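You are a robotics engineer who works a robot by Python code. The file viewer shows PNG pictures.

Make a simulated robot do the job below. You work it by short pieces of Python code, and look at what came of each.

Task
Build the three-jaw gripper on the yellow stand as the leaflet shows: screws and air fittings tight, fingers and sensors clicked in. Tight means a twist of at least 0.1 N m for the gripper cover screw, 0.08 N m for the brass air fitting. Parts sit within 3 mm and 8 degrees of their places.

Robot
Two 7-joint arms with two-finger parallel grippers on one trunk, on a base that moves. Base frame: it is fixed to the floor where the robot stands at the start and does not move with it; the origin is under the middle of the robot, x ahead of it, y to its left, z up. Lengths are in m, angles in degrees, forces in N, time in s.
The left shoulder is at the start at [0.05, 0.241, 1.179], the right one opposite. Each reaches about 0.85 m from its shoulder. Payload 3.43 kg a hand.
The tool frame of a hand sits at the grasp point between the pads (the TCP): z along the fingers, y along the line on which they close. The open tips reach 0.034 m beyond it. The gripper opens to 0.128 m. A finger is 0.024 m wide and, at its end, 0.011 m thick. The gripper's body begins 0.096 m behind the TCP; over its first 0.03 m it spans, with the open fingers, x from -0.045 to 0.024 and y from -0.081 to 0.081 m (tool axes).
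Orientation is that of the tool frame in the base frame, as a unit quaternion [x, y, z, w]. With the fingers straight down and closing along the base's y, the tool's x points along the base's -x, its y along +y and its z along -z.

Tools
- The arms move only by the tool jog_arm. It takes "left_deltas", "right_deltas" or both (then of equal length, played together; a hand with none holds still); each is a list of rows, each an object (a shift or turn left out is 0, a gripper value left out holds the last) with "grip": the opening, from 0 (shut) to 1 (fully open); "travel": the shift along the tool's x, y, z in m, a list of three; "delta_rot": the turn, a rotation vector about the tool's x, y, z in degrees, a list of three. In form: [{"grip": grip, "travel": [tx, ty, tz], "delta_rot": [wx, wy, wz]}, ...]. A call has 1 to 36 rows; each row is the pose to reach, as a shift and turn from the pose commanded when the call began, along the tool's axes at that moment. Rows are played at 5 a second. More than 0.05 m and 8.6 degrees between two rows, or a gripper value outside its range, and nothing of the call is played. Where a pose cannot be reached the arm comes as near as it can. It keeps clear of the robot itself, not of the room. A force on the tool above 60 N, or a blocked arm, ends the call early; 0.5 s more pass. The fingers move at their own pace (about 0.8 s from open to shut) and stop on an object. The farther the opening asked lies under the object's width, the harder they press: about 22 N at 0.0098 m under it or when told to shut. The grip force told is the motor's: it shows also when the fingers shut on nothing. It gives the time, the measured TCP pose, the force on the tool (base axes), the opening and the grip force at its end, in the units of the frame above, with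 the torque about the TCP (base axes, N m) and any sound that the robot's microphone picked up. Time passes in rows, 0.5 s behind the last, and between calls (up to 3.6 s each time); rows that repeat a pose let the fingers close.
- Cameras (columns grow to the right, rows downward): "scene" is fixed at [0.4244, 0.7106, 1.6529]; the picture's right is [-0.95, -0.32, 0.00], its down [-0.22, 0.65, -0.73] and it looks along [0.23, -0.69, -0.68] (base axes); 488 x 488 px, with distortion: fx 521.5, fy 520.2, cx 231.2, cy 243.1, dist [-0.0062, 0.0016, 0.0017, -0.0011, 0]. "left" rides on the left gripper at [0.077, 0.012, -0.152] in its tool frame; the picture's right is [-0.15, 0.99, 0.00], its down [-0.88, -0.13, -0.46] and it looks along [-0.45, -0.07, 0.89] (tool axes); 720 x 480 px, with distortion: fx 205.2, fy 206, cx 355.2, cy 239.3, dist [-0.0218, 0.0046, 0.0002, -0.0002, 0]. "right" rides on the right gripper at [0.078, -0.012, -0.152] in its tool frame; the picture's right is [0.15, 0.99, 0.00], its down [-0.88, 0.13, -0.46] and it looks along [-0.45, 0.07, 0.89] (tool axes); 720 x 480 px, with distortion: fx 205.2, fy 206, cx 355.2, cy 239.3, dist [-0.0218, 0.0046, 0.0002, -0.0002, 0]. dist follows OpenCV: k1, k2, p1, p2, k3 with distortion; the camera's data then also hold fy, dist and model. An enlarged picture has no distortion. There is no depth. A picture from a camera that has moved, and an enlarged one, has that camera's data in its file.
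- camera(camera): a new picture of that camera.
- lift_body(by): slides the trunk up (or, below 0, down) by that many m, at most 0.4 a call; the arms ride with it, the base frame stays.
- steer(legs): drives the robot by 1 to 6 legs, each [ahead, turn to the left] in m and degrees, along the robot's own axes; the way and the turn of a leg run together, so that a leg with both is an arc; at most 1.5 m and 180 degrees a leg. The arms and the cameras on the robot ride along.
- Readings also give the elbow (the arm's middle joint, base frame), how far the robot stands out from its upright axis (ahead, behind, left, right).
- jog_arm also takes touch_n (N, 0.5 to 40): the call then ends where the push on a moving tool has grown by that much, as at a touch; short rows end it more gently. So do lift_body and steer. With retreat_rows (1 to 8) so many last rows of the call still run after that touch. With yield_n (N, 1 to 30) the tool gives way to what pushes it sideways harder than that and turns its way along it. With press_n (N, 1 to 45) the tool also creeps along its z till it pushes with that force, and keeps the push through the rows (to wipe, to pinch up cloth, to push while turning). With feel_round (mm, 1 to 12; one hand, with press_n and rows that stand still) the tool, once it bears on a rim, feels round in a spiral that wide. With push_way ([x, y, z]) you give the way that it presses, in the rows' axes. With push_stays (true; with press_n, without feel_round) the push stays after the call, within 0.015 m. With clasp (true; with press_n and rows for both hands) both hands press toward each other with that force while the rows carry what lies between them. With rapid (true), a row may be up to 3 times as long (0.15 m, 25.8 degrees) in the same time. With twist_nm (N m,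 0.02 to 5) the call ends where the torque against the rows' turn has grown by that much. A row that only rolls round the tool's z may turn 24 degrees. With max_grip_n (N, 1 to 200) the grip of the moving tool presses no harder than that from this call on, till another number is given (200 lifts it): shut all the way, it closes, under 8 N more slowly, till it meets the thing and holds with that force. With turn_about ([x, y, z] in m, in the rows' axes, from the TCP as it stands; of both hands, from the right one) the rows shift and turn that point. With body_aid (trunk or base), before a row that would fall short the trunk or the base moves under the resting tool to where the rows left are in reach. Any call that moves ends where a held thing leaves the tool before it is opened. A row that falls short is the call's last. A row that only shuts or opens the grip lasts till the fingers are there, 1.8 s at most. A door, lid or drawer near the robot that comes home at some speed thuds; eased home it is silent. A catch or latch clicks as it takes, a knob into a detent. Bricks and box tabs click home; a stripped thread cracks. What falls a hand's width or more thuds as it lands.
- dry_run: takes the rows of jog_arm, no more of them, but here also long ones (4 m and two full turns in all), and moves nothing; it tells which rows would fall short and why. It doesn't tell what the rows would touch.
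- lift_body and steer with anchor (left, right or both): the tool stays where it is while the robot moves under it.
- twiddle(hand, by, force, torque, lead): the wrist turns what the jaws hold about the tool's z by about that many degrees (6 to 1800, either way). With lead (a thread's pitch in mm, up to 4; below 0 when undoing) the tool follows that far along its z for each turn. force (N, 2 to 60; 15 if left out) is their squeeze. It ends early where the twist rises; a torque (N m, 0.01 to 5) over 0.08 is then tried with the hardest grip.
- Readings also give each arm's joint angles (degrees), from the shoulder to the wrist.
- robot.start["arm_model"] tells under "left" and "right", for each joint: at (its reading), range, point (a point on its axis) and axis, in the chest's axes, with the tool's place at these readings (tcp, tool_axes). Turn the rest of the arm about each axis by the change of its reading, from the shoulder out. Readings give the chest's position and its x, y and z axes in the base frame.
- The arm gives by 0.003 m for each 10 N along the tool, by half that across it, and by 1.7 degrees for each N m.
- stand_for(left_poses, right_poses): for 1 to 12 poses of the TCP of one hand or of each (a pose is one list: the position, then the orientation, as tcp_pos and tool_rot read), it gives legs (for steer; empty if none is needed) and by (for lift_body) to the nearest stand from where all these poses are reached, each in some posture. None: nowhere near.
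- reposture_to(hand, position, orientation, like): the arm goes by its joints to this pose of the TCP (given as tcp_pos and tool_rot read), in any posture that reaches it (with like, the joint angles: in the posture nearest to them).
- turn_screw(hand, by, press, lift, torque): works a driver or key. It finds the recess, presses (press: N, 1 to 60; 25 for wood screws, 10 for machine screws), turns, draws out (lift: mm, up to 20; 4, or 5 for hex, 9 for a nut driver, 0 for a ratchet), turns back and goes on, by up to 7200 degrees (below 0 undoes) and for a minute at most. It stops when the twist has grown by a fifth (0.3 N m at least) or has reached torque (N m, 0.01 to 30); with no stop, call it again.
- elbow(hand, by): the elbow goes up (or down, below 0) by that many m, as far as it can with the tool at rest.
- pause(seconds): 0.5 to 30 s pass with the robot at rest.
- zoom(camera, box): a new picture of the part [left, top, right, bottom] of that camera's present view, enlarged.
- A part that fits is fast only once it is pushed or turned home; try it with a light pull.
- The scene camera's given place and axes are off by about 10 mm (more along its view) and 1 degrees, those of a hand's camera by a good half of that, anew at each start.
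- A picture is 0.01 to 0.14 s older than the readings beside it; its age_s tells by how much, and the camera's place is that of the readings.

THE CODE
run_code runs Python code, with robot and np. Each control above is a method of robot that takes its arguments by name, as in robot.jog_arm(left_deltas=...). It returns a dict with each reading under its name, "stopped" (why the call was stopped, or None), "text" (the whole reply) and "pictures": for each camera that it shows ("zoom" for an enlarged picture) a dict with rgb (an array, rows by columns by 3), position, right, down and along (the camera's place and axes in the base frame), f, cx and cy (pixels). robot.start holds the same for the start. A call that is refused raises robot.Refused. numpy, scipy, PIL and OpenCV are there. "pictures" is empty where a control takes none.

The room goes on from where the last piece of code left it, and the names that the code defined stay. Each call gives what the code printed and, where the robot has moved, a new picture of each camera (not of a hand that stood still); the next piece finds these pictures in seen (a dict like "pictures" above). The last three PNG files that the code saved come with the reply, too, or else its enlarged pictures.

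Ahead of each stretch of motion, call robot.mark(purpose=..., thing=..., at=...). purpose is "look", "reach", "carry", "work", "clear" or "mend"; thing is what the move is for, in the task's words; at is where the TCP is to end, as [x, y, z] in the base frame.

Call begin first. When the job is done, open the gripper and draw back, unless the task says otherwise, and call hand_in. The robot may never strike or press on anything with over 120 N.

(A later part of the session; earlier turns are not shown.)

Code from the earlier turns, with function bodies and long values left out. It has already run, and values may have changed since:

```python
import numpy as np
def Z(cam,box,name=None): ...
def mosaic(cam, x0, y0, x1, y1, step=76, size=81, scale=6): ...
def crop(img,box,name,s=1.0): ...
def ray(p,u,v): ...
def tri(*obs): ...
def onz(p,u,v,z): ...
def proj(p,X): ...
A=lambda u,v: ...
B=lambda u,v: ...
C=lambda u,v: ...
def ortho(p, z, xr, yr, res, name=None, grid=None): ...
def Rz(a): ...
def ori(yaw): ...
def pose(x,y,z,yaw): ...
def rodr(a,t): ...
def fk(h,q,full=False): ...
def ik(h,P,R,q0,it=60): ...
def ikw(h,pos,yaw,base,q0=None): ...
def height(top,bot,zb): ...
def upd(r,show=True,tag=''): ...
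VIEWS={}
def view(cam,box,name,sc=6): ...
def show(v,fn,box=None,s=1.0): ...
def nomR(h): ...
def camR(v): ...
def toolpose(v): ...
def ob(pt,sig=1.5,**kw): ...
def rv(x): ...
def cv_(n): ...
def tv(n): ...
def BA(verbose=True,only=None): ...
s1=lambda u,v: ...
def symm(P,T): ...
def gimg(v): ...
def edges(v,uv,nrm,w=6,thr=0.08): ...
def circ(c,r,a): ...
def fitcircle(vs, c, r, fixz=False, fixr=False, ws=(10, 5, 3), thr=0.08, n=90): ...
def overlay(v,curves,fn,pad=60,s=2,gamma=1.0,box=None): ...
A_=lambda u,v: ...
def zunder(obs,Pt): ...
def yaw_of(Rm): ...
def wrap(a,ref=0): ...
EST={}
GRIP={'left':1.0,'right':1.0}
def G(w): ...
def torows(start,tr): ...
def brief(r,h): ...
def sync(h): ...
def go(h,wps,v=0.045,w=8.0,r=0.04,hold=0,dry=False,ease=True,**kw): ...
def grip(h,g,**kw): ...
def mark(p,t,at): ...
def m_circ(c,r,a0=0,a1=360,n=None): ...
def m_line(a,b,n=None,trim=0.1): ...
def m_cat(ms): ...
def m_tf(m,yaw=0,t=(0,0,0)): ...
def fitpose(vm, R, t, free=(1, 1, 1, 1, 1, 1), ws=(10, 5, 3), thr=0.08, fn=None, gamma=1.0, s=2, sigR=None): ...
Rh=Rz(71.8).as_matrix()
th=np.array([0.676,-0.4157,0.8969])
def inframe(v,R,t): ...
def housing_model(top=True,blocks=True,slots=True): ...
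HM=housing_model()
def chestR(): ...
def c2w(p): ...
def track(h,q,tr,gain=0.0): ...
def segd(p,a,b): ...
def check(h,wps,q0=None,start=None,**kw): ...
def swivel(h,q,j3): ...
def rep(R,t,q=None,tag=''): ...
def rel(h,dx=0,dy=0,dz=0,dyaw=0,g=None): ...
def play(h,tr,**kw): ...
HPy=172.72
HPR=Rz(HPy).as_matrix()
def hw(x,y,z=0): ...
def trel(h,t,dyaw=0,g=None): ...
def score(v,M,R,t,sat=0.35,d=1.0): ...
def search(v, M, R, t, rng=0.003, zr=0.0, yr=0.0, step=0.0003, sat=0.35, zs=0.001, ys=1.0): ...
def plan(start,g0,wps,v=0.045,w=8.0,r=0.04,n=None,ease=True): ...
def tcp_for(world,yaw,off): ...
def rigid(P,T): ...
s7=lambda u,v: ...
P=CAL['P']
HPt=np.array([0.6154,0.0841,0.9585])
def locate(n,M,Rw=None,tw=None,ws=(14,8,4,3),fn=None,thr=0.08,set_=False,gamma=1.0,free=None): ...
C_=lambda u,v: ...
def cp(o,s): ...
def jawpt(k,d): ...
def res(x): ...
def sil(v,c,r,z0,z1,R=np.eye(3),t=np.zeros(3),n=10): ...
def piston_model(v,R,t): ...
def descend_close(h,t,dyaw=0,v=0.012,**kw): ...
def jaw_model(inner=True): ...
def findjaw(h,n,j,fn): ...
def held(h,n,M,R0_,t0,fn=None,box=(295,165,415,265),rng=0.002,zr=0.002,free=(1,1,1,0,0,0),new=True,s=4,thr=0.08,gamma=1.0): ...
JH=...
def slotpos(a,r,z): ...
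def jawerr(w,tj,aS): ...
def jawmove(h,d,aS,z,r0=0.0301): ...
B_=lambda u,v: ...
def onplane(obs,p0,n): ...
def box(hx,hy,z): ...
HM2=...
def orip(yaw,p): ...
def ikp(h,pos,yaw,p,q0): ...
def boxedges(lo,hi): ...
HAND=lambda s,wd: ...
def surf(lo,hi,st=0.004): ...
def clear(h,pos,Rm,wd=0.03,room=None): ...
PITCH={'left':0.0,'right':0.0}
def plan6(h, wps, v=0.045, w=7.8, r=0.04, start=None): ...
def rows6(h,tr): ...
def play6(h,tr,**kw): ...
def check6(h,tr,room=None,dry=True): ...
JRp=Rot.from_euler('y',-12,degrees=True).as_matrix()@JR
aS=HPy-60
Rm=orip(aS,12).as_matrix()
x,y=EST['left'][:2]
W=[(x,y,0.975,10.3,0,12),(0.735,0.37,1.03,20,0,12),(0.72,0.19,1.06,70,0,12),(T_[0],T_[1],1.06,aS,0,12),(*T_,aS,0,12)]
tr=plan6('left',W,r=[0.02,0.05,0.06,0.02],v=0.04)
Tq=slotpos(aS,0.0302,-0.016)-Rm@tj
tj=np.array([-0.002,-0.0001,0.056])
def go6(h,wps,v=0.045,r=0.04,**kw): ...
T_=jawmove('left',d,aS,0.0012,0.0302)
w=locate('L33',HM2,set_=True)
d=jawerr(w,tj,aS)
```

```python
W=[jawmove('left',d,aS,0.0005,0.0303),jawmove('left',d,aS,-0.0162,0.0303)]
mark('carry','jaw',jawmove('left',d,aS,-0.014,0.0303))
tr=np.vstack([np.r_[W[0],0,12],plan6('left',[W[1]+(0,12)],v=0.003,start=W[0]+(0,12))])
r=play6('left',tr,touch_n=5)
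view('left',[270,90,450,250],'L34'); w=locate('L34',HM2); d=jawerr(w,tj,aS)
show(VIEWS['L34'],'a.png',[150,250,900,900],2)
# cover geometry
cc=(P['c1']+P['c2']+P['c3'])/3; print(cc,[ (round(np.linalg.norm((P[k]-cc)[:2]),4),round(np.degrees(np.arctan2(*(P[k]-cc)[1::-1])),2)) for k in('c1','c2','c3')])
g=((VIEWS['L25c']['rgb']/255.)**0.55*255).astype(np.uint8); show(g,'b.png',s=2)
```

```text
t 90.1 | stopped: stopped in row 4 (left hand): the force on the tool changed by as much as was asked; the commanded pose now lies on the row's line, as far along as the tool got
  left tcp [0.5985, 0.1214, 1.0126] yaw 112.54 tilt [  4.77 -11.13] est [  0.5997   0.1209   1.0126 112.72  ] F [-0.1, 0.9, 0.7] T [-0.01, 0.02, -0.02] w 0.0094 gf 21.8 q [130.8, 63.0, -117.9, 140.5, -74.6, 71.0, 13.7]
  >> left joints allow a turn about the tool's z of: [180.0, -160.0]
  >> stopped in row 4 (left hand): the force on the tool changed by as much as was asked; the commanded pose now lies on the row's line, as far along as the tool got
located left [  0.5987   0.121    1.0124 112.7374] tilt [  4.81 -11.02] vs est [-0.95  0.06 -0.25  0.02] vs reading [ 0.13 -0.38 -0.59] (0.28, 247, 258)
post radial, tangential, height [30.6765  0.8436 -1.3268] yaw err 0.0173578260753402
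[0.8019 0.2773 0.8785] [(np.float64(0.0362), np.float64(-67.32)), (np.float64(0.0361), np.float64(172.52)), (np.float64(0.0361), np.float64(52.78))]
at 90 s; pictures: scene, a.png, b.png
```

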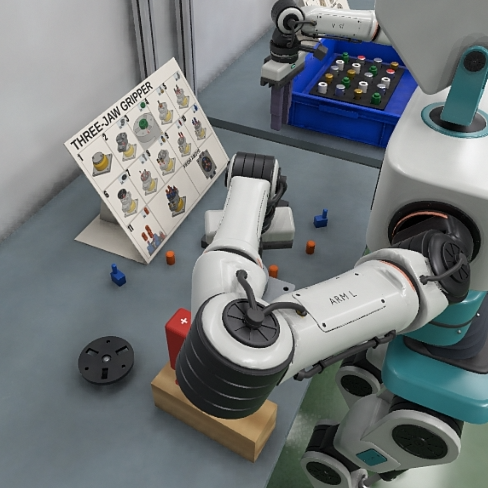

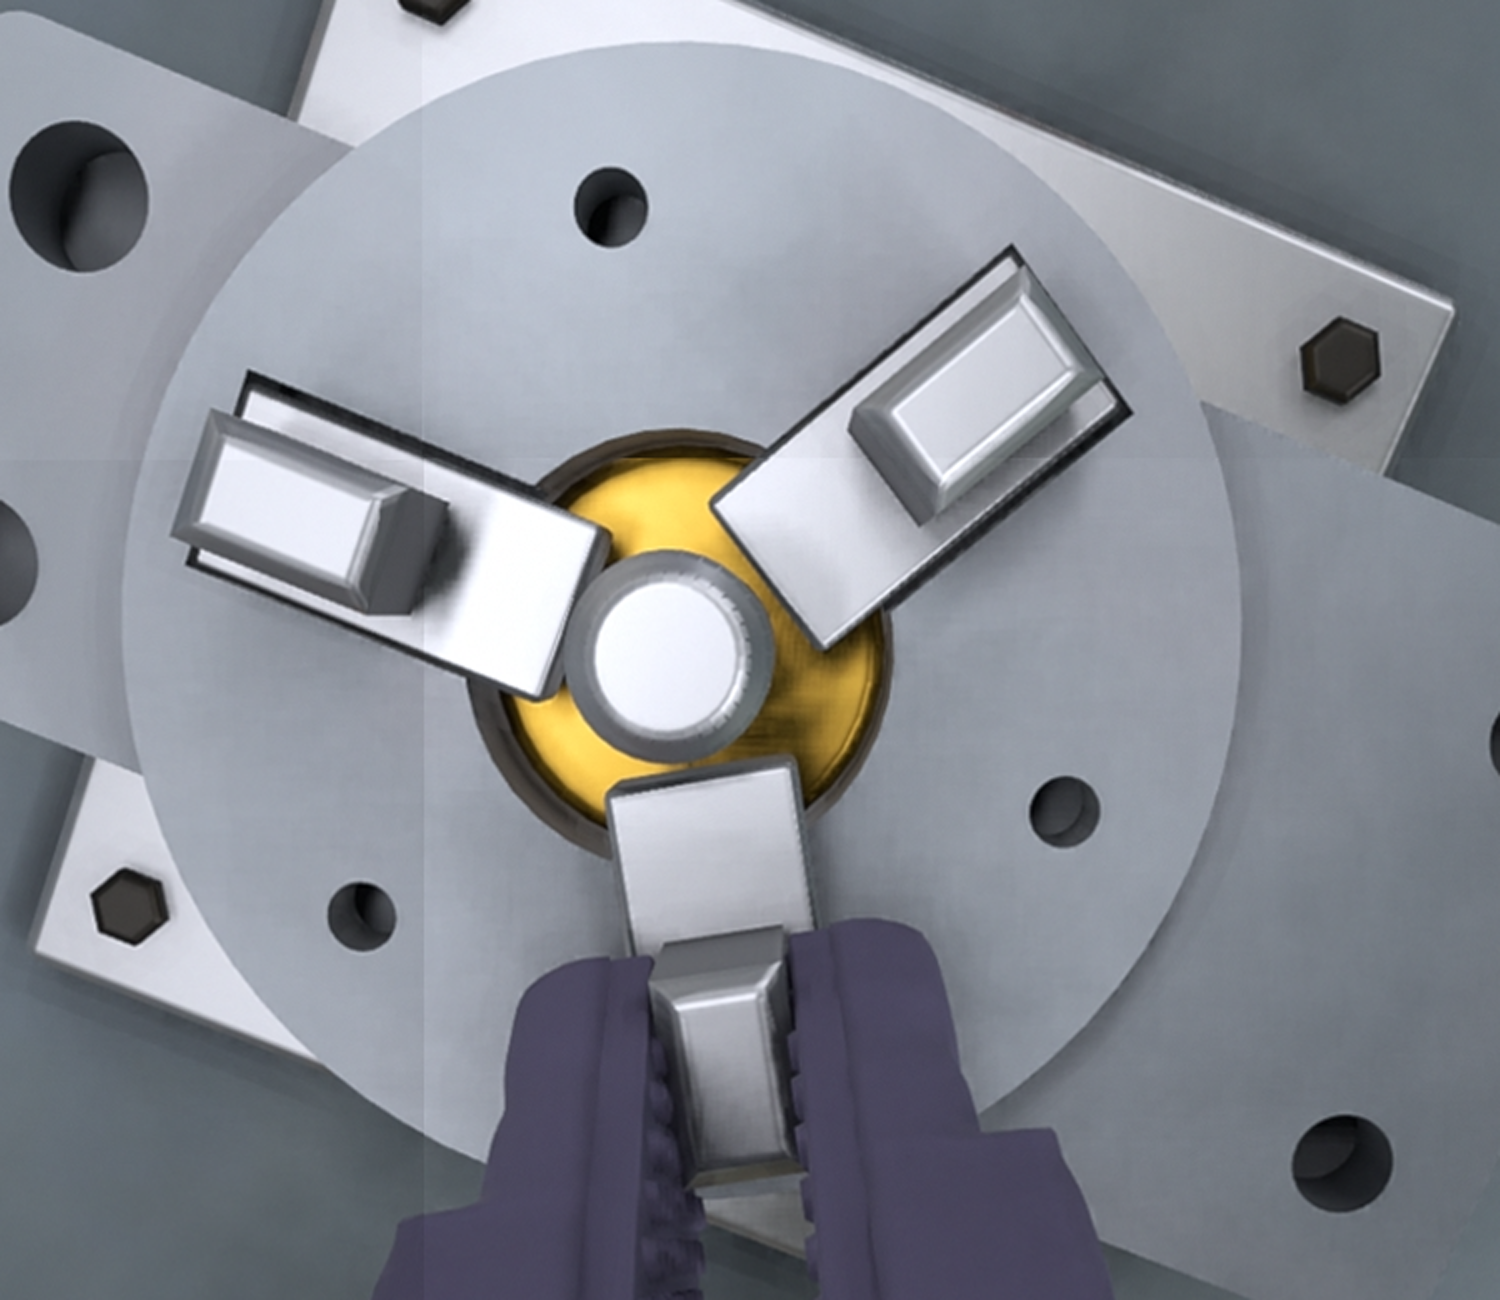

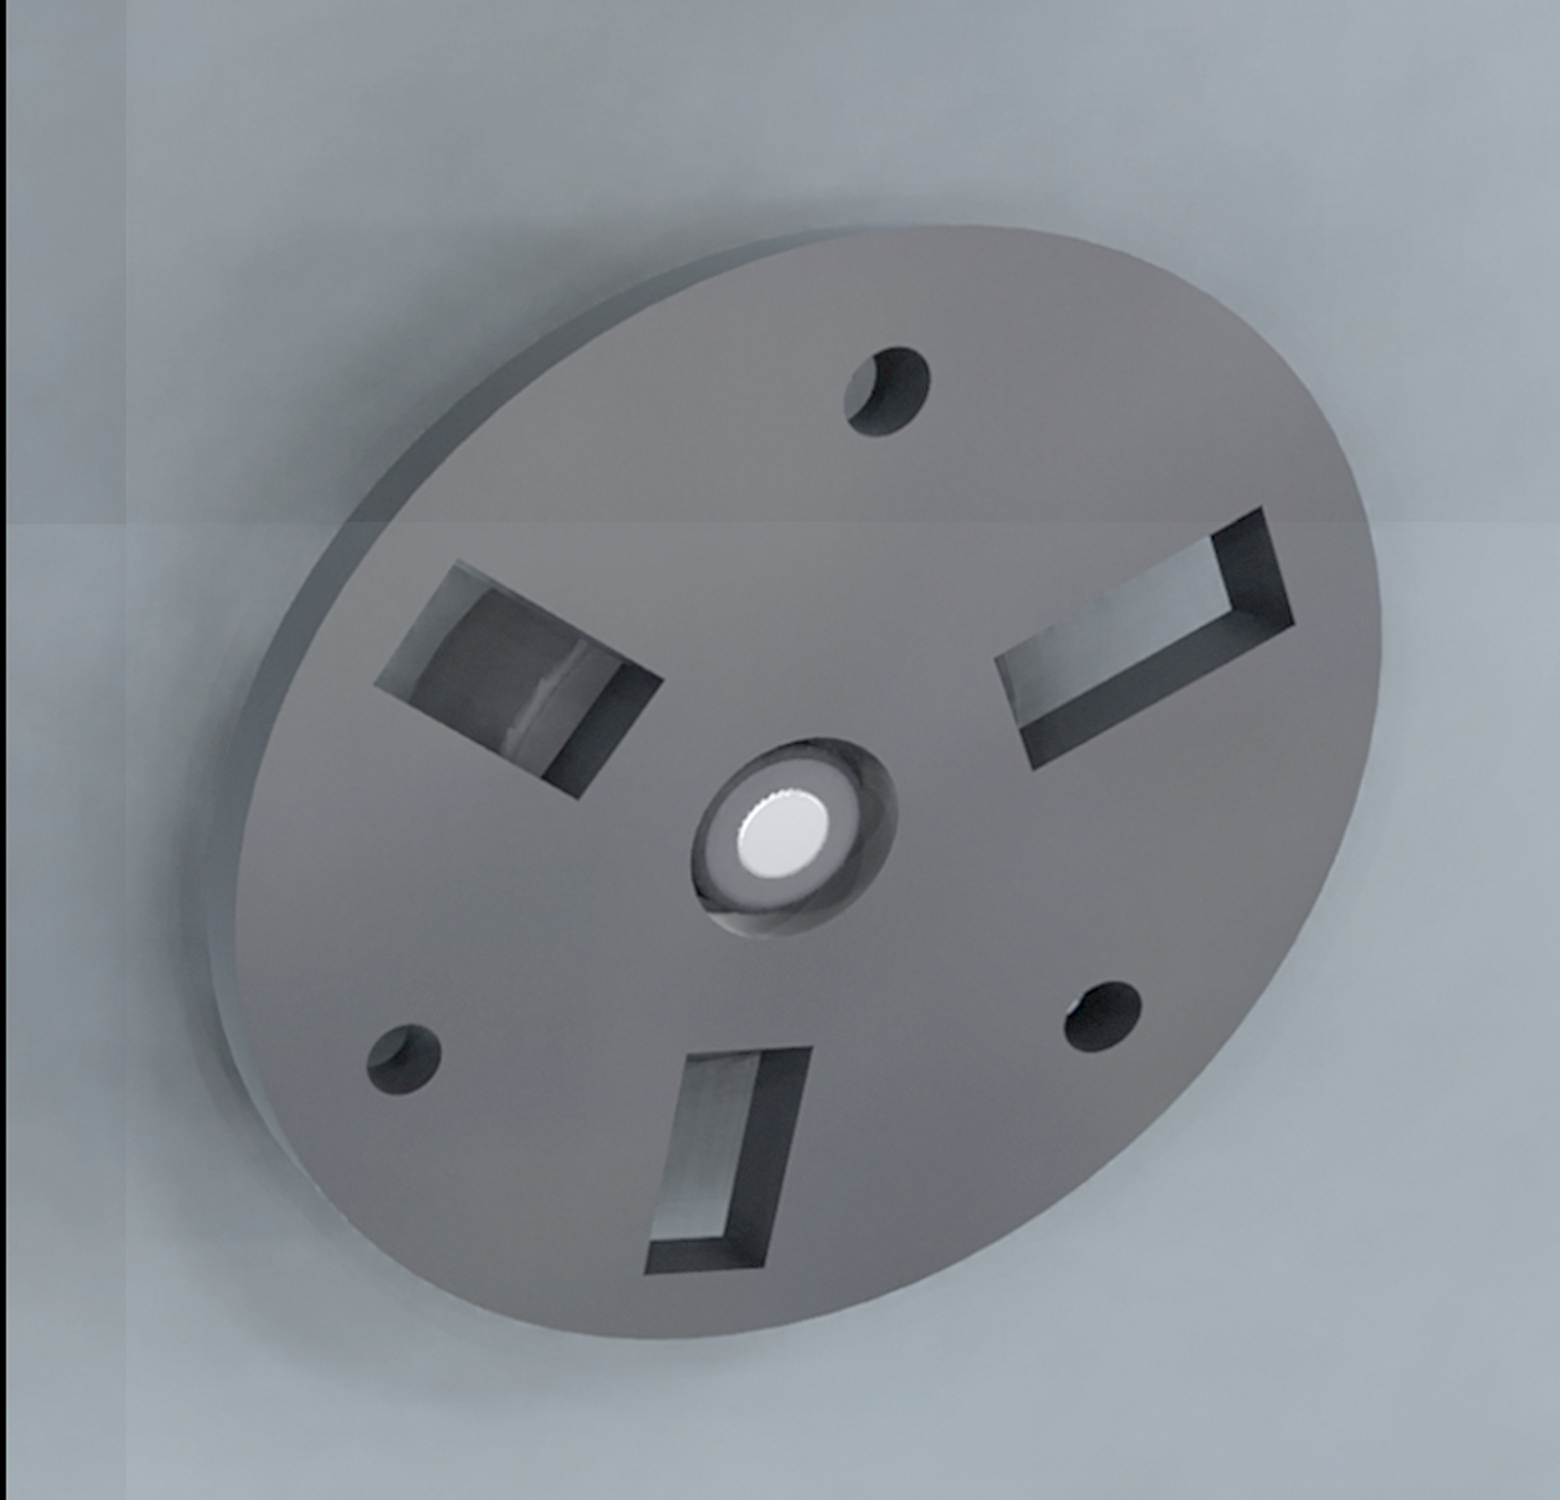

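```python
EST['left']=np.r_[w['pt'],112.73]
T_=jawmove('left',d,aS,d[2]+0.0002,0.0303); mark('mend','jaw',T_)
r=go6('left',[T_],v=0.003)
view('left',[270,90,450,250],'L35'); w=locate('L35',HM2,set_=True); d=jawerr(w,tj,aS)
if abs(d[1])<0.0004:
    T_=rel('left',dz=-0.0162-d[2]-0.001); mark('carry','jaw',rel('left',dz=-0.014))
    r=go6('left',[T_],v=0.003,touch_n=5)
    view('left',[270,90,450,250],'L36'); w=locate('L36',HM2); d=jawerr(w,tj,aS)
show(w,'a.png',[150,250,900,900],1.6)
```

```text
t 90.5 | stopped: None
  left tcp [0.5986, 0.1212, 1.0137] yaw 112.54 tilt [  4.74 -10.97] est [  0.5997   0.121    1.0125 112.72  ] F [0.6, 1.0, -0.1] T [0.0, 0.01, 0.02] w 0.0094 gf 21.8 q [130.7, 62.7, -117.9, 140.4, -74.6, 70.9, 13.9]
  >> left joints allow a turn about the tool's z of: [180.0, -160.0]
located left [  0.5988   0.1206   1.0124 112.7153] tilt [  4.79 -11.01] vs est [-0.86 -0.41 -0.19 -0.  ] vs reading [ 0.59 -0.84 -0.26] (0.28, 246, 258)
post radial, tangential, height [30.268   0.962  -1.3214] yaw err -0.004715242442671297
at 91 s; pictures: scene, a.png
```

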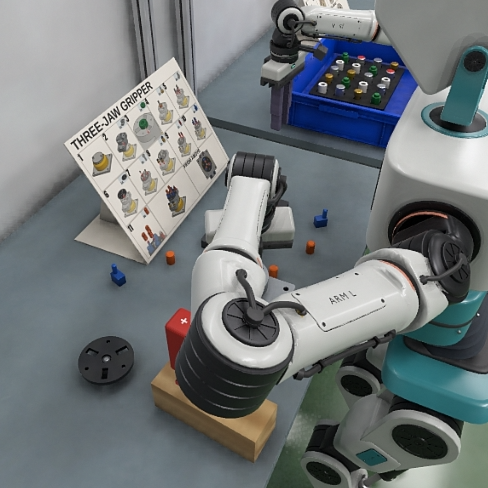

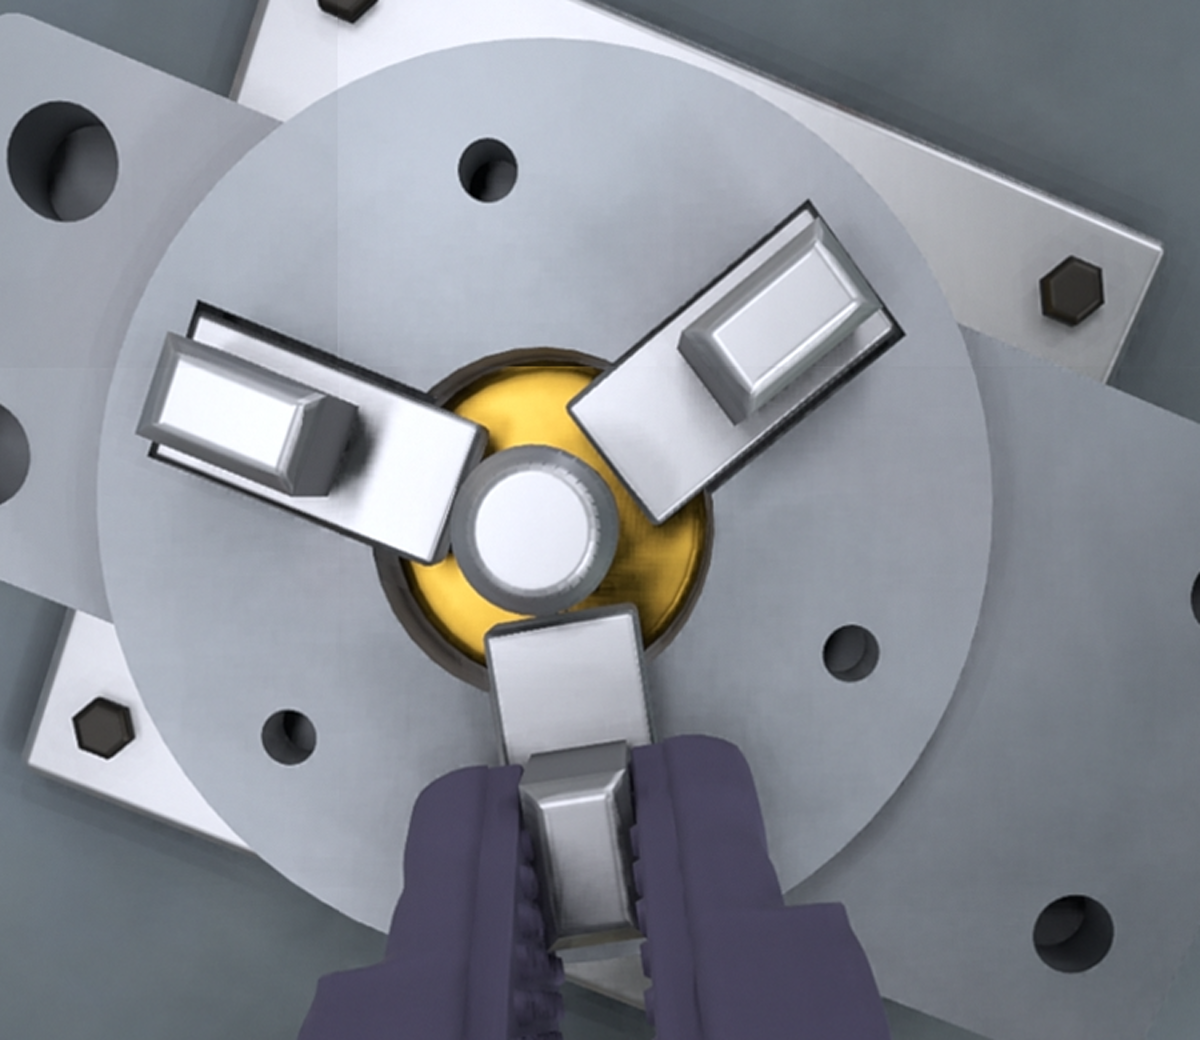

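```python
e=Rz(aS).apply([0.0001,-0.0007,0.001]); T_=rel('left',*e); mark('mend','jaw',T_)
r=play6('left',np.array([np.r_[T_,0,12]]*2))
view('left',[270,90,450,250],'L36'); w=locate('L36',HM2,set_=True); d=jawerr(w,tj,aS)
show(w,'a.png',[350,450,700,850],2)
```

```text
t 91.0 | stopped: None
  left tcp [0.599, 0.1205, 1.0139] yaw 112.54 tilt [  4.74 -10.97] est [  0.5994   0.1209   1.0134 112.7153] F [-0.3, -0.3, -1.4] T [0.01, 0.01, 0.01] w 0.0094 gf 21.8 q [130.7, 62.8, -117.8, 140.2, -74.5, 71.0, 13.6]
  >> left joints allow a turn about the tool's z of: [180.0, -160.0]
located left [  0.5994   0.1203   1.0126 112.7326] tilt [  4.73 -11.01] vs est [ 0.03 -0.63 -0.75  0.02] vs reading [ 0.12  0.05 -1.83] (0.3, 245, 258)
post radial, tangential, height [29.8007  0.5343 -1.0778] yaw err 0.012553264903431227
at 91 s; pictures: scene, a.png
```

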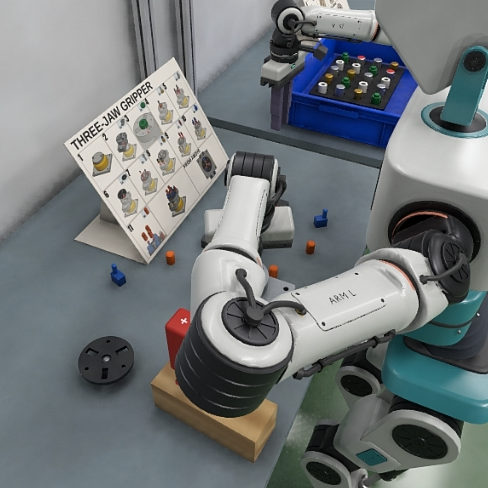

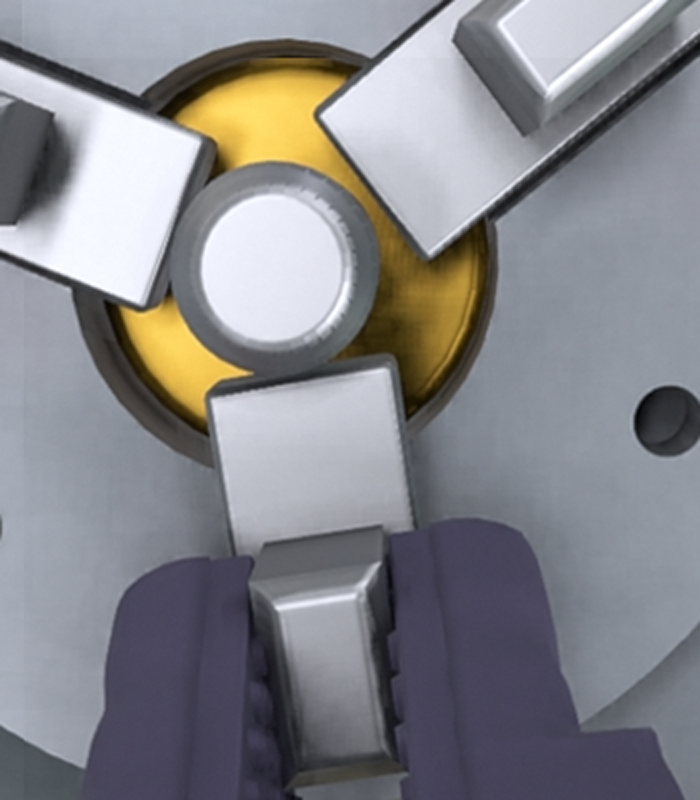

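```python
e=Rz(aS).apply([0,0.0002,0]); zs=[-0.001,-0.002,-0.0035,-0.0055,-0.008,-0.011,-0.014,-0.016,-0.017]
tr=np.array([np.r_[rel('left',e[0],e[1],z),0,12] for z in zs]); mark('carry','jaw',rel('left',dz=-0.014))
r=play6('left',tr,touch_n=6)
view('left',[270,90,450,250],'L37'); w=locate('L37',HM2); d=jawerr(w,tj,aS)
show(w,'a.png',[150,250,900,900],1.6)
```

```text
t 93.4 | stopped: stopped in row 9 (left hand): the force on the tool changed by as much as was asked; the commanded pose now lies on the row's line, as far along as the tool got
  left tcp [0.5996, 0.1215, 0.9997] yaw 112.54 tilt [  4.77 -11.13] est [  0.5993   0.1202   0.9997 112.7326] F [0.5, -0.6, 0.0] T [0.01, 0.03, 0.01] w 0.0094 gf 22.1 q [128.5, 63.0, -118.9, 141.0, -77.8, 69.5, 14.5]
  >> left joints allow a turn about the tool's z of: [180.0, -160.0]
  >> stopped in row 9 (left hand): the force on the tool changed by as much as was asked; the commanded pose now lies on the row's line, as far along as the tool got
located left [  0.5998   0.1208   0.9983 112.736 ] tilt [  4.83 -11.04] vs est [ 0.52  0.63 -1.36  0.  ] vs reading [ 0.32 -0.7  -0.88] (0.29, 238, 258)
post radial, tangential, height [ 30.1079  -0.0676 -15.3479] yaw err 0.015969737665443517
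at 93 s; pictures: scene, left, a.png
```

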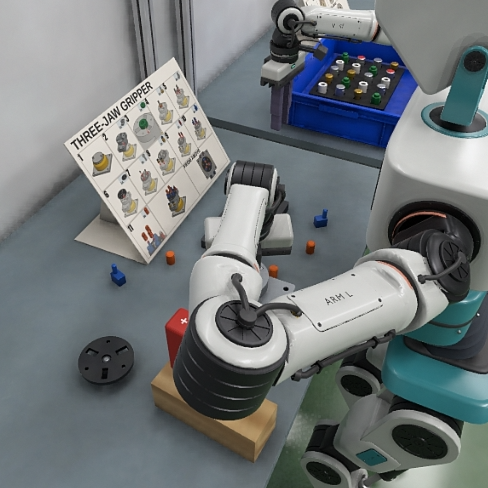

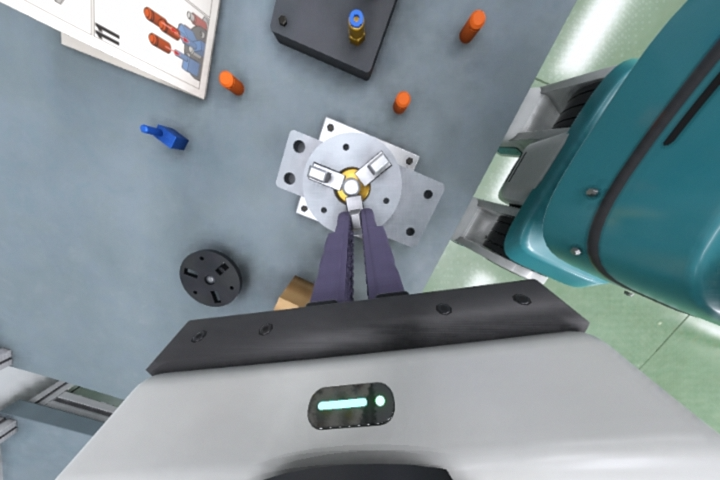

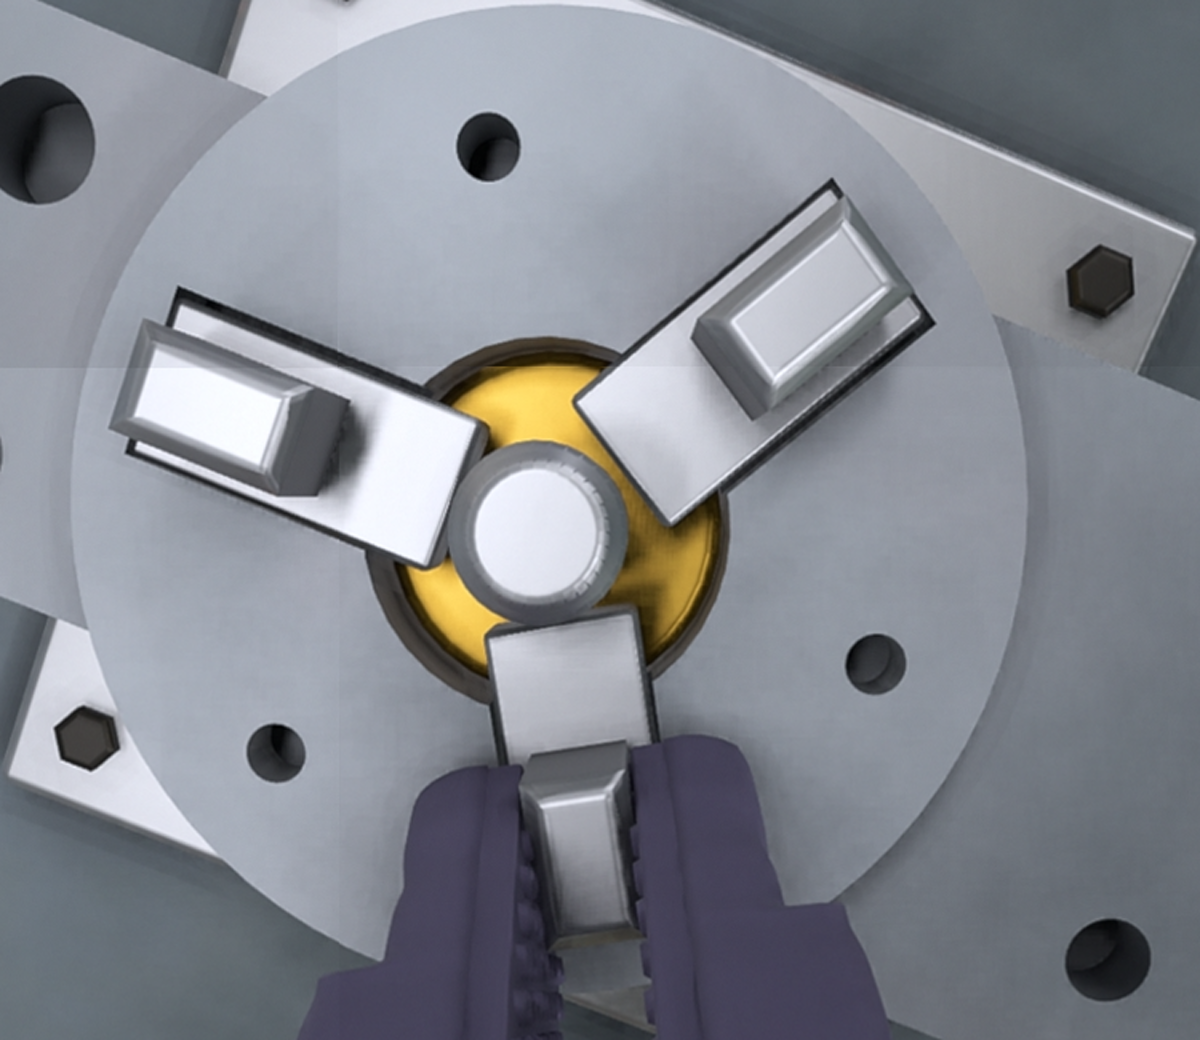

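```python
w3=cv_('R3'); R,t,q=fitpose([(w3,HM)],Rh,th,ws=(20,10,5,3)); vh=inframe(w3,R,t)
for uv in [(372,60),(360,330),(850,10),(950,130),(880,400)]: print(onz(vh,*uv,-0.022).round(4))
w32=inframe(locate('L32',HM2),HPR,HPt)
def fitline(v,a,b,w=8):
    X,Tn=m_line(a,b,n=25); uv=proj(v,X); tg=proj(v,X+1e-4*Tn)-uv; tg/=np.linalg.norm(tg,axis=1)[:,None]; e,ok=edges(v,uv,np.c_[tg[:,1],-tg[:,0]],w,0.04)
    return np.median(np.array([onz(v,*p,a[2]) for p in e[ok]]),0).round(5),int(ok.sum())
print(fitline(w32,(-0.080,-0.02,-0.022),(-0.080,0.02,-0.022),14),fitline(w32,(-0.07,0.029,-0.022),(-0.05,0.029,-0.022),14),fitline(w32,(-0.07,-0.029,-0.022),(-0.05,-0.029,-0.022),14))
print(fitline(w32,(0.05,0.037,-0.022),(0.085,0.037,-0.022),14),fitline(w32,(0.05,-0.037,-0.022),(0.085,-0.037,-0.022),14),fitline(w32,(0.094,-0.025,-0.022),(0.094,0.025,-0.022),14))
wc=cv_('L25c'); C0=m_cat([m_circ((0,0,0),0.048,-100,60)]+[m_circ((0.036*np.cos(a),0.036*np.sin(a),0),0.0033,n=24) for a in np.radians([0,120,240])])
R,t,s=search(wc,C0,Rz(172.6).as_matrix(),cc,rng=0.003,step=0.0005); R,t,q=fitpose([(wc,C0)],R,t,free=(1,1,1,0,0,1),ws=(6,4,3),thr=0.04); rep(R,t,q)
vc=inframe(wc,R,t); f=cp((0,0),2)
for uv in [(457,559),(373,684),(579,800),(664,680),(1262,506),(1295,624),(1033,771),(994,658),(644,1275),(765,1267),(814,1045),(686,1054)]:
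    p=onz(vc,*f(*uv),0); print([Rz(-a).apply(p).round(4) for a in(60,180,300) if Rz(-a).apply(p)[0]>0.015])
print('thick',zunder((vc,*f(1233,610)),onz(vc,*f(1295,624),0)),zunder((vc,*f(723,1236)),onz(vc,*f(765,1267),0)))
print(fitcircle([(vc,(0,360))],(0,0,0),0.009,fixz=True,ws=(5,3),thr=0.04),fitcircle([(vc,(0,360))],(0.036,0,0),0.0033,fixz=True,ws=(5,3),thr=0.04))
```

```text
[ 0.0779  0.038  -0.022 ]
[ 0.0437  0.0376 -0.022 ]
[ 0.0918 -0.0219 -0.022 ]
[ 0.0801 -0.0383 -0.022 ]
[ 0.0442 -0.038  -0.022 ]
located left [  0.6008   0.1236   1.0177 112.718 ] tilt [  4.81 -11.03] vs est [ 1.59  3.36 18.07 -0.01] vs reading [ 0.77 -0.91 -0.41] (0.26, 244, 258)
(array([-0.0791,  0.0001, -0.022 ]), 25) (array([-0.0599,  0.0301, -0.022 ]), 25) (array([-0.0601, -0.03  , -0.022 ]), 25)
(array([ 0.0675,  0.0381, -0.022 ]), 25) (array([ 0.0676, -0.038 , -0.022 ]), 25) (array([ 0.092 ,  0.0001, -0.022 ]), 25)
 pos [0.8023 0.2771 0.8797] yaw 172.75 tilt [0. 0.] (0.16, 157, 161)
[array([ 0.0409, -0.0056, -0.    ])]
[array([0.0409, 0.0056, 0.    ])]
[array([ 0.019 ,  0.0056, -0.    ])]
[array([ 0.0191, -0.0056,  0.    ])]
[array([ 0.041 ,  0.0055, -0.    ])]
[array([ 0.041 , -0.0056,  0.    ])]
[array([ 0.0191, -0.0057,  0.    ])]
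[array([0.0191, 0.0056, 0.    ])]
[array([ 0.041 , -0.0055,  0.    ])]
[array([0.0409, 0.0058, 0.    ])]
[array([0.019 , 0.0058, 0.    ])]
[array([ 0.0191, -0.0057,  0.    ])]
thick [ 0.0155 -0.0383 -0.0075] [-0.041  -0.0057 -0.0077]
(array([ 0.    , -0.    ,  0.    ,  0.0087]), 0.09, [87]) (array([ 0.036 ,  0.    , -0.    ,  0.0033]), 0.1, [90])
at 93 s; pictures: none, as the robot has not moved
```

```python
def cover_model():
    ms=[m_circ((0,0,0),0.048),m_circ((0,0,0),0.0087,n=24)]+[m_circ((0.036*np.cos(a),0.036*np.sin(a),0),0.0033,n=24) for a in np.radians([0,120,240])]
    for a in (60,180,300): ms+=[m_tf(m,a) for m in (m_line((0.019,0.00565,0),(0.041,0.00565,0)),m_line((0.019,-0.00565,0),(0.041,-0.00565,0)),m_line((0.041,-0.00565,0),(0.041,0.00565,0)),m_line((0.019,-0.00565,0),(0.019,0.00565,0)))]
    return m_cat(ms)
CM=cover_model()
zb=-0.022
BLK=m_cat([m_circ((0.078,s*0.022,zb),0.00492,n=24) for s in(1,-1)]+[m_circ((-0.066,s*0.017,zb),0.0062,n=24) for s in(1,-1)]+[m_line((0.092,-0.032,zb),(0.092,0.032,zb),n=24),m_line((-0.079,-0.024,zb),(-0.079,0.024,zb),n=16)]+[m_line((0.04,s*0.038,zb),(0.086,s*0.038,zb),n=18) for s in(1,-1)]+[m_line((-0.045,s*0.03,zb),(-0.073,s*0.03,zb),n=12) for s in(1,-1)])
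EST['left']=np.array([0.5998,0.1208,0.9988,112.73])
mark('clear','jaw',EST['left']); r=play6('left',np.array([np.r_[EST['left'],G(0.026),12]]))
view('left',[270,90,450,250],'L38'); show(VIEWS['L38'],'b.png',[150,250,900,900],1.3)
x,y=EST['left'][:2]; CY=45; HV=(0.8021,0.2772,0.937,CY)
W=[(x,y,1.05,112.73,G(0.026),12),(0.74,0.19,1.04,75,G(0.08),4),(HV[0],HV[1],1.0,CY,G(0.116),0),(*HV,G(0.116),0)]
tr=plan6('left',W,r=[0.02,0.05,0.04],v=0.042); check6('left',tr)
mark('reach','cover',HV)
r=play6('left',tr)
view('left',[295,140,420,255],'L39'); w=cv_('L39')
R,t,s=search(w,CM,HPR,[0.8021,0.2772,0.879],rng=0.004,step=0.0005); R,t,q=fitpose([(w,CM)],R,t,free=(1,1,1,0,0,1),ws=(6,4,3),thr=0.04,fn='a.png',gamma=0.6); rep(R,t,q)
tt=w['Rt'].T@(t-w['pt']); print(tt,w['pt'])
```

```text
t 94.2 | stopped: None
  left tcp [0.5996, 0.1215, 0.9997] yaw 112.54 tilt [  4.77 -11.13] est [  0.5998   0.1208   0.9988 112.73  ] F [0.0, 0.3, -1.3] T [-0.02, -0.03, -0.01] w 0.0264 gf 0.1 q [128.5, 63.0, -118.9, 141.0, -77.9, 69.5, 14.5]
  >> left joints allow a turn about the tool's z of: [180.0, -160.0]
16 rows, clearance {'red': 57, 'bar': 84, 'green': 120, 'block': 49}
every row is in reach
t 97.6 | stopped: None
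  left tcp [0.802, 0.2792, 0.9391] yaw 44.92 tilt [0.21 0.09] est [ 0.8021  0.2772  0.937  45.    ] F [0.4, -0.9, 0.0] T [0.04, -0.01, 0.01] w 0.1163 gf 0.1 q [109.1, 58.5, -118.0, 90.2, -80.2, 78.6, -98.2]
  >> left joints allow a turn about the tool's z of: [70.0, -270.0]
 pos [0.8017 0.2783 0.8787] yaw 172.53 tilt [0. 0.] (0.19, 332, 348)
[ 0.0012 -0.      0.0602] [0.8023 0.279  0.9389]
at 98 s; pictures: scene, left, b.png, a.png
```

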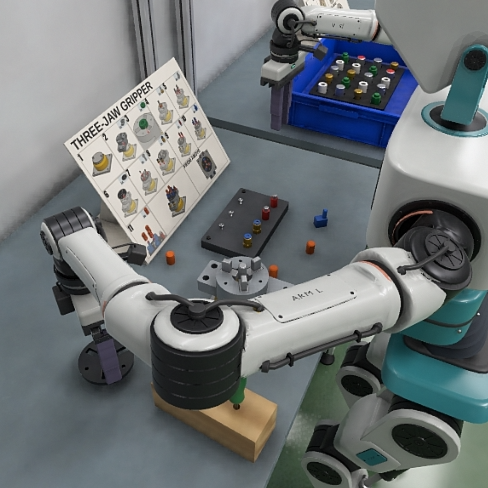

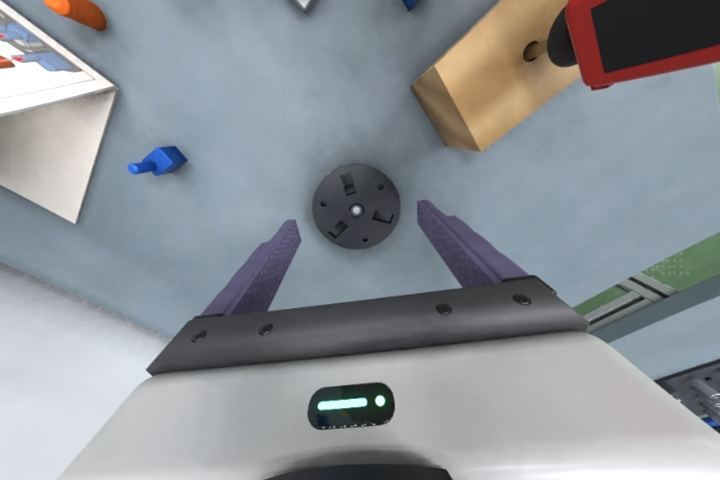

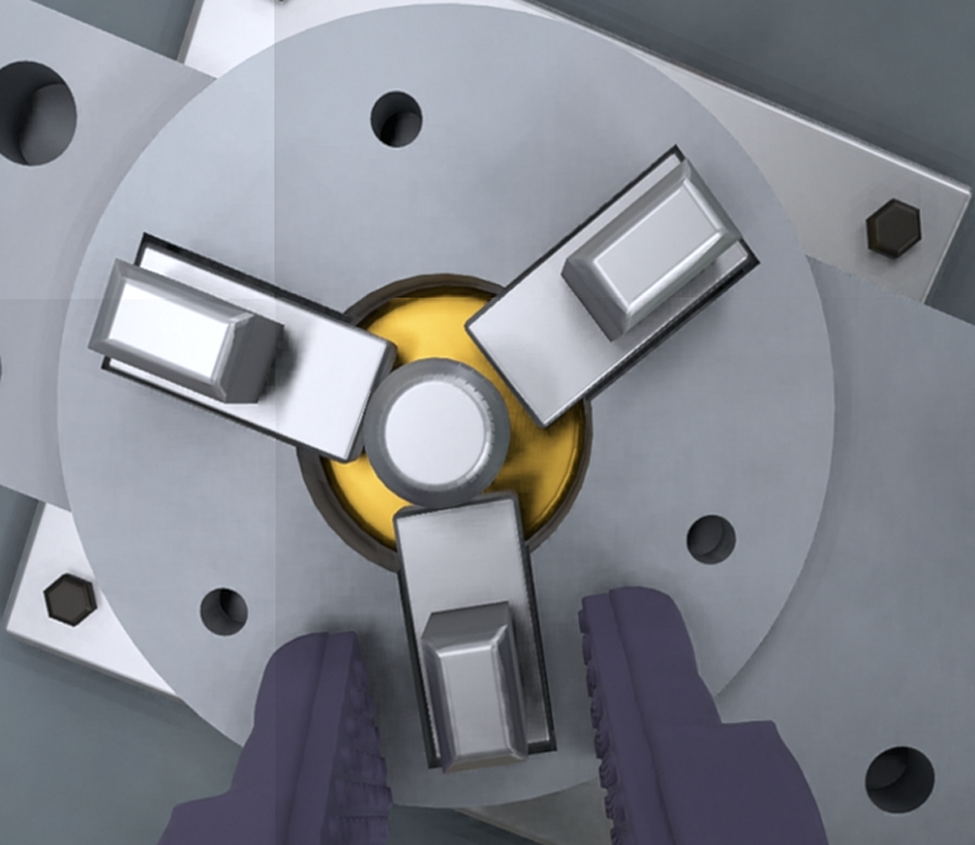

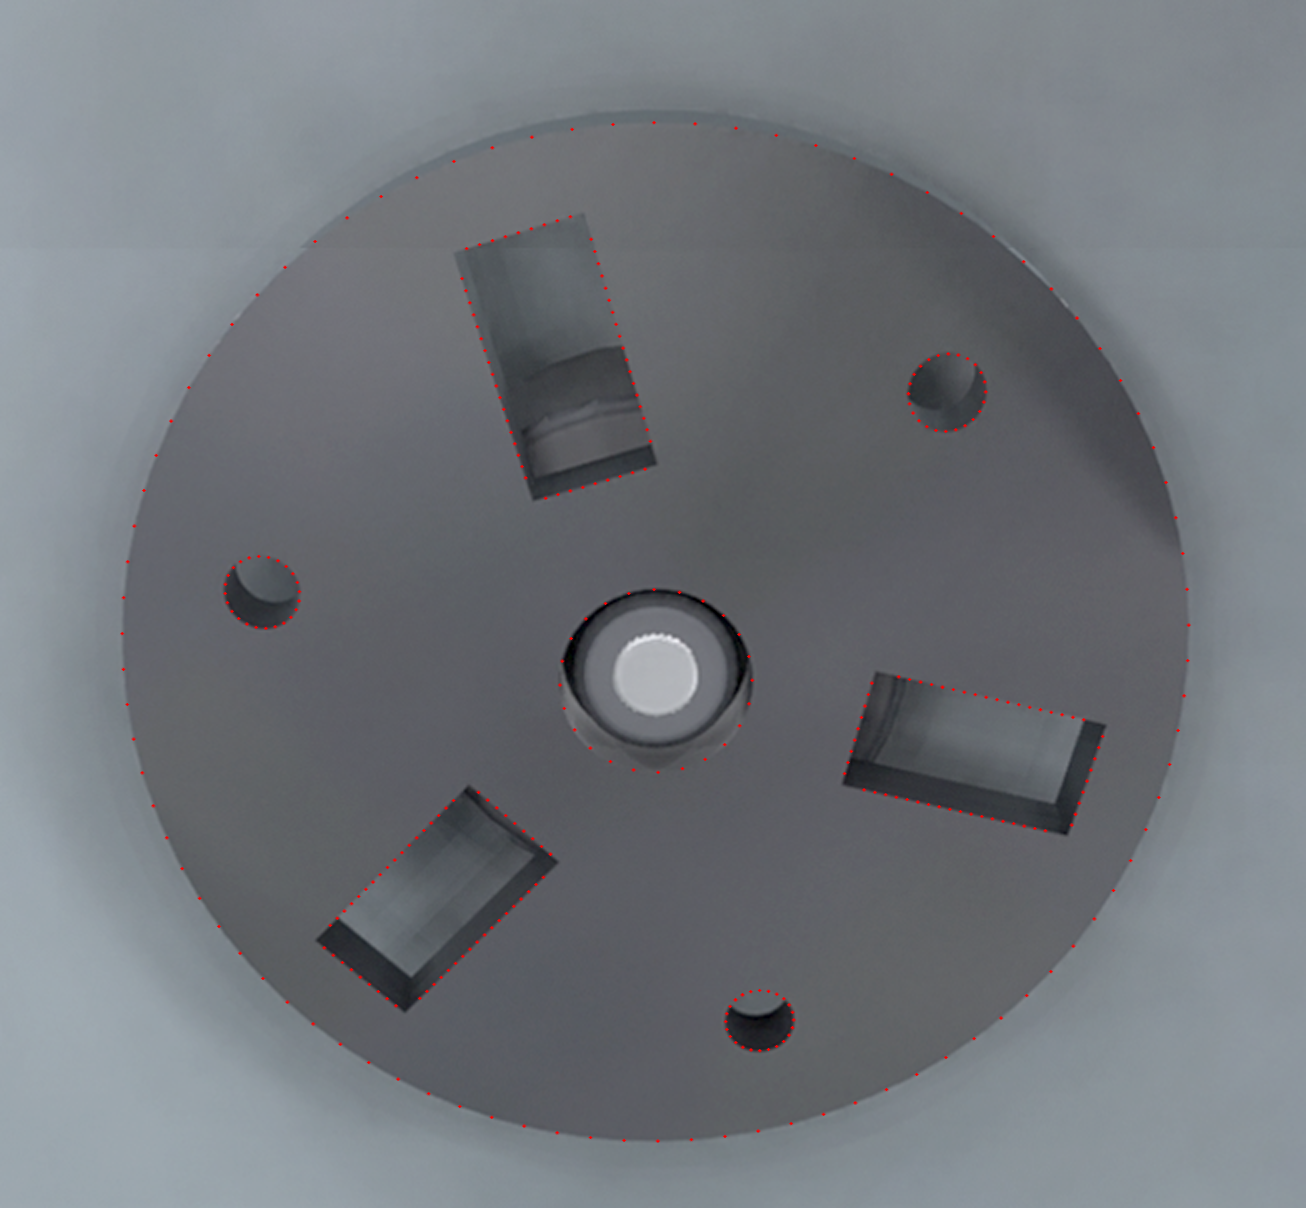

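```python
EST['left']=np.r_[w['pt'],45.0]
t_=(0.0012,0,0.0315); mark('reach','cover',trel('left',t_))
r=descend_close('left',t_)
CR=w['Rt'].T@R
Rc,tc=held('left','L40',CM,CR,[0,0,0.0278],'a.png',box=(290,150,425,280),zr=0.002,free=(1,1,1,1,1,1),s=1.6,thr=0.04,gamma=0.6)
```

```text
t 99.8 | stopped: None
  left tcp [0.8021, 0.2766, 0.9061] yaw 44.92 tilt [0.17 0.19] est [ 0.8014  0.2781  0.9074 45.    ] F [-0.2, 0.1, -0.7] T [0.03, -0.02, -0.02] w 0.0947 gf 22.1 q [105.2, 58.0, -118.6, 89.9, -81.9, 74.6, -97.7]
  >> left joints allow a turn about the tool's z of: [70.0, -270.0]
held [-0.0002 -0.      0.0276] [ 0.11 -0.18 -0.02] (0.22, 331, 348) 0.93
at 100 s; pictures: scene, left, a.png
```

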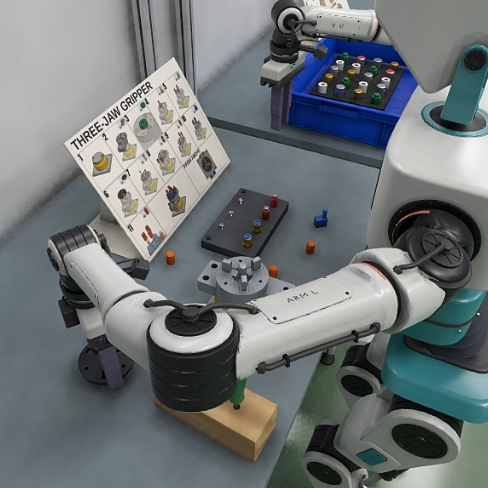

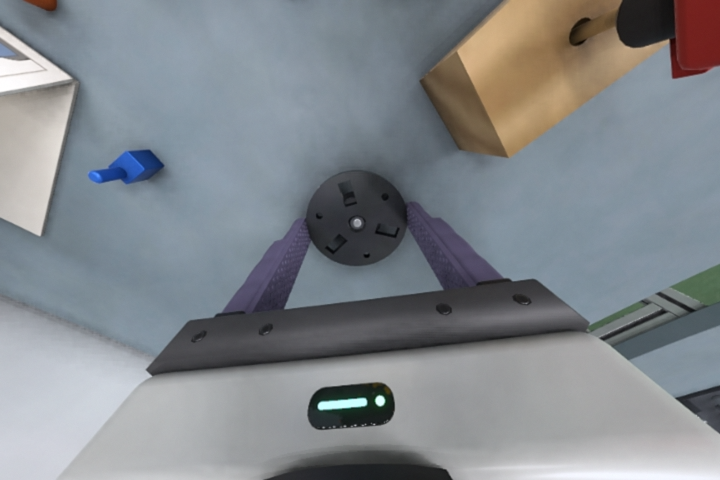

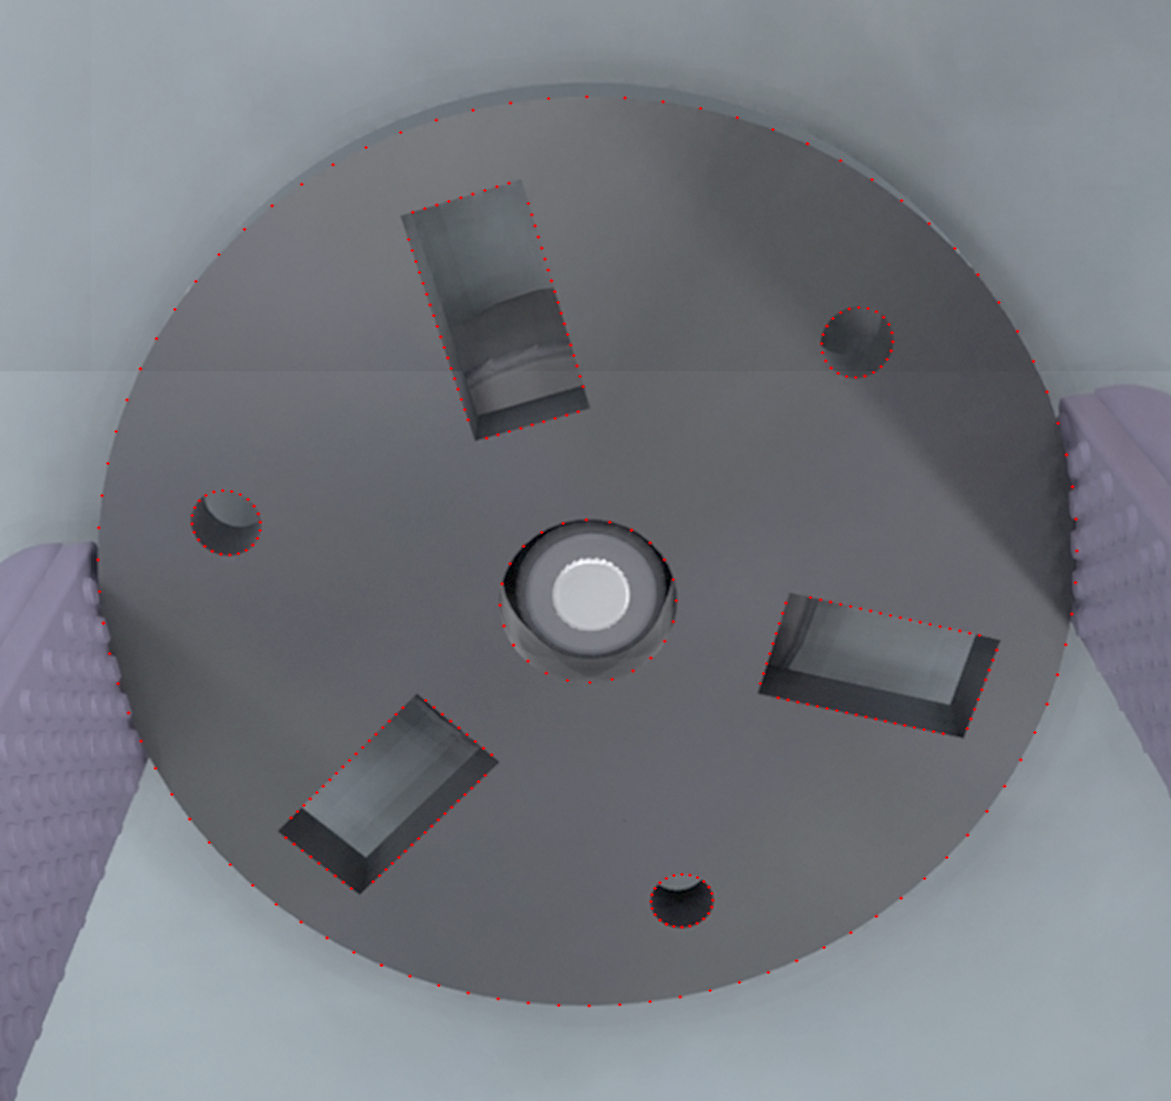

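```python
from PIL import Image
r=robot.camera(camera='scene'); Image.fromarray(r['pictures']['scene']['rgb']).resize((1464,1464),Image.LANCZOS).save('s.png')
r=robot.camera(camera='left'); Image.fromarray(r['pictures']['left']['rgb']).resize((1440,960),Image.LANCZOS).save('l.png')
r=robot.camera(camera='right'); Image.fromarray(r['pictures']['right']['rgb']).resize((1440,960),Image.LANCZOS).save('r.png')
```

```text
at 100 s; pictures: s.png, l.png, r.png
```

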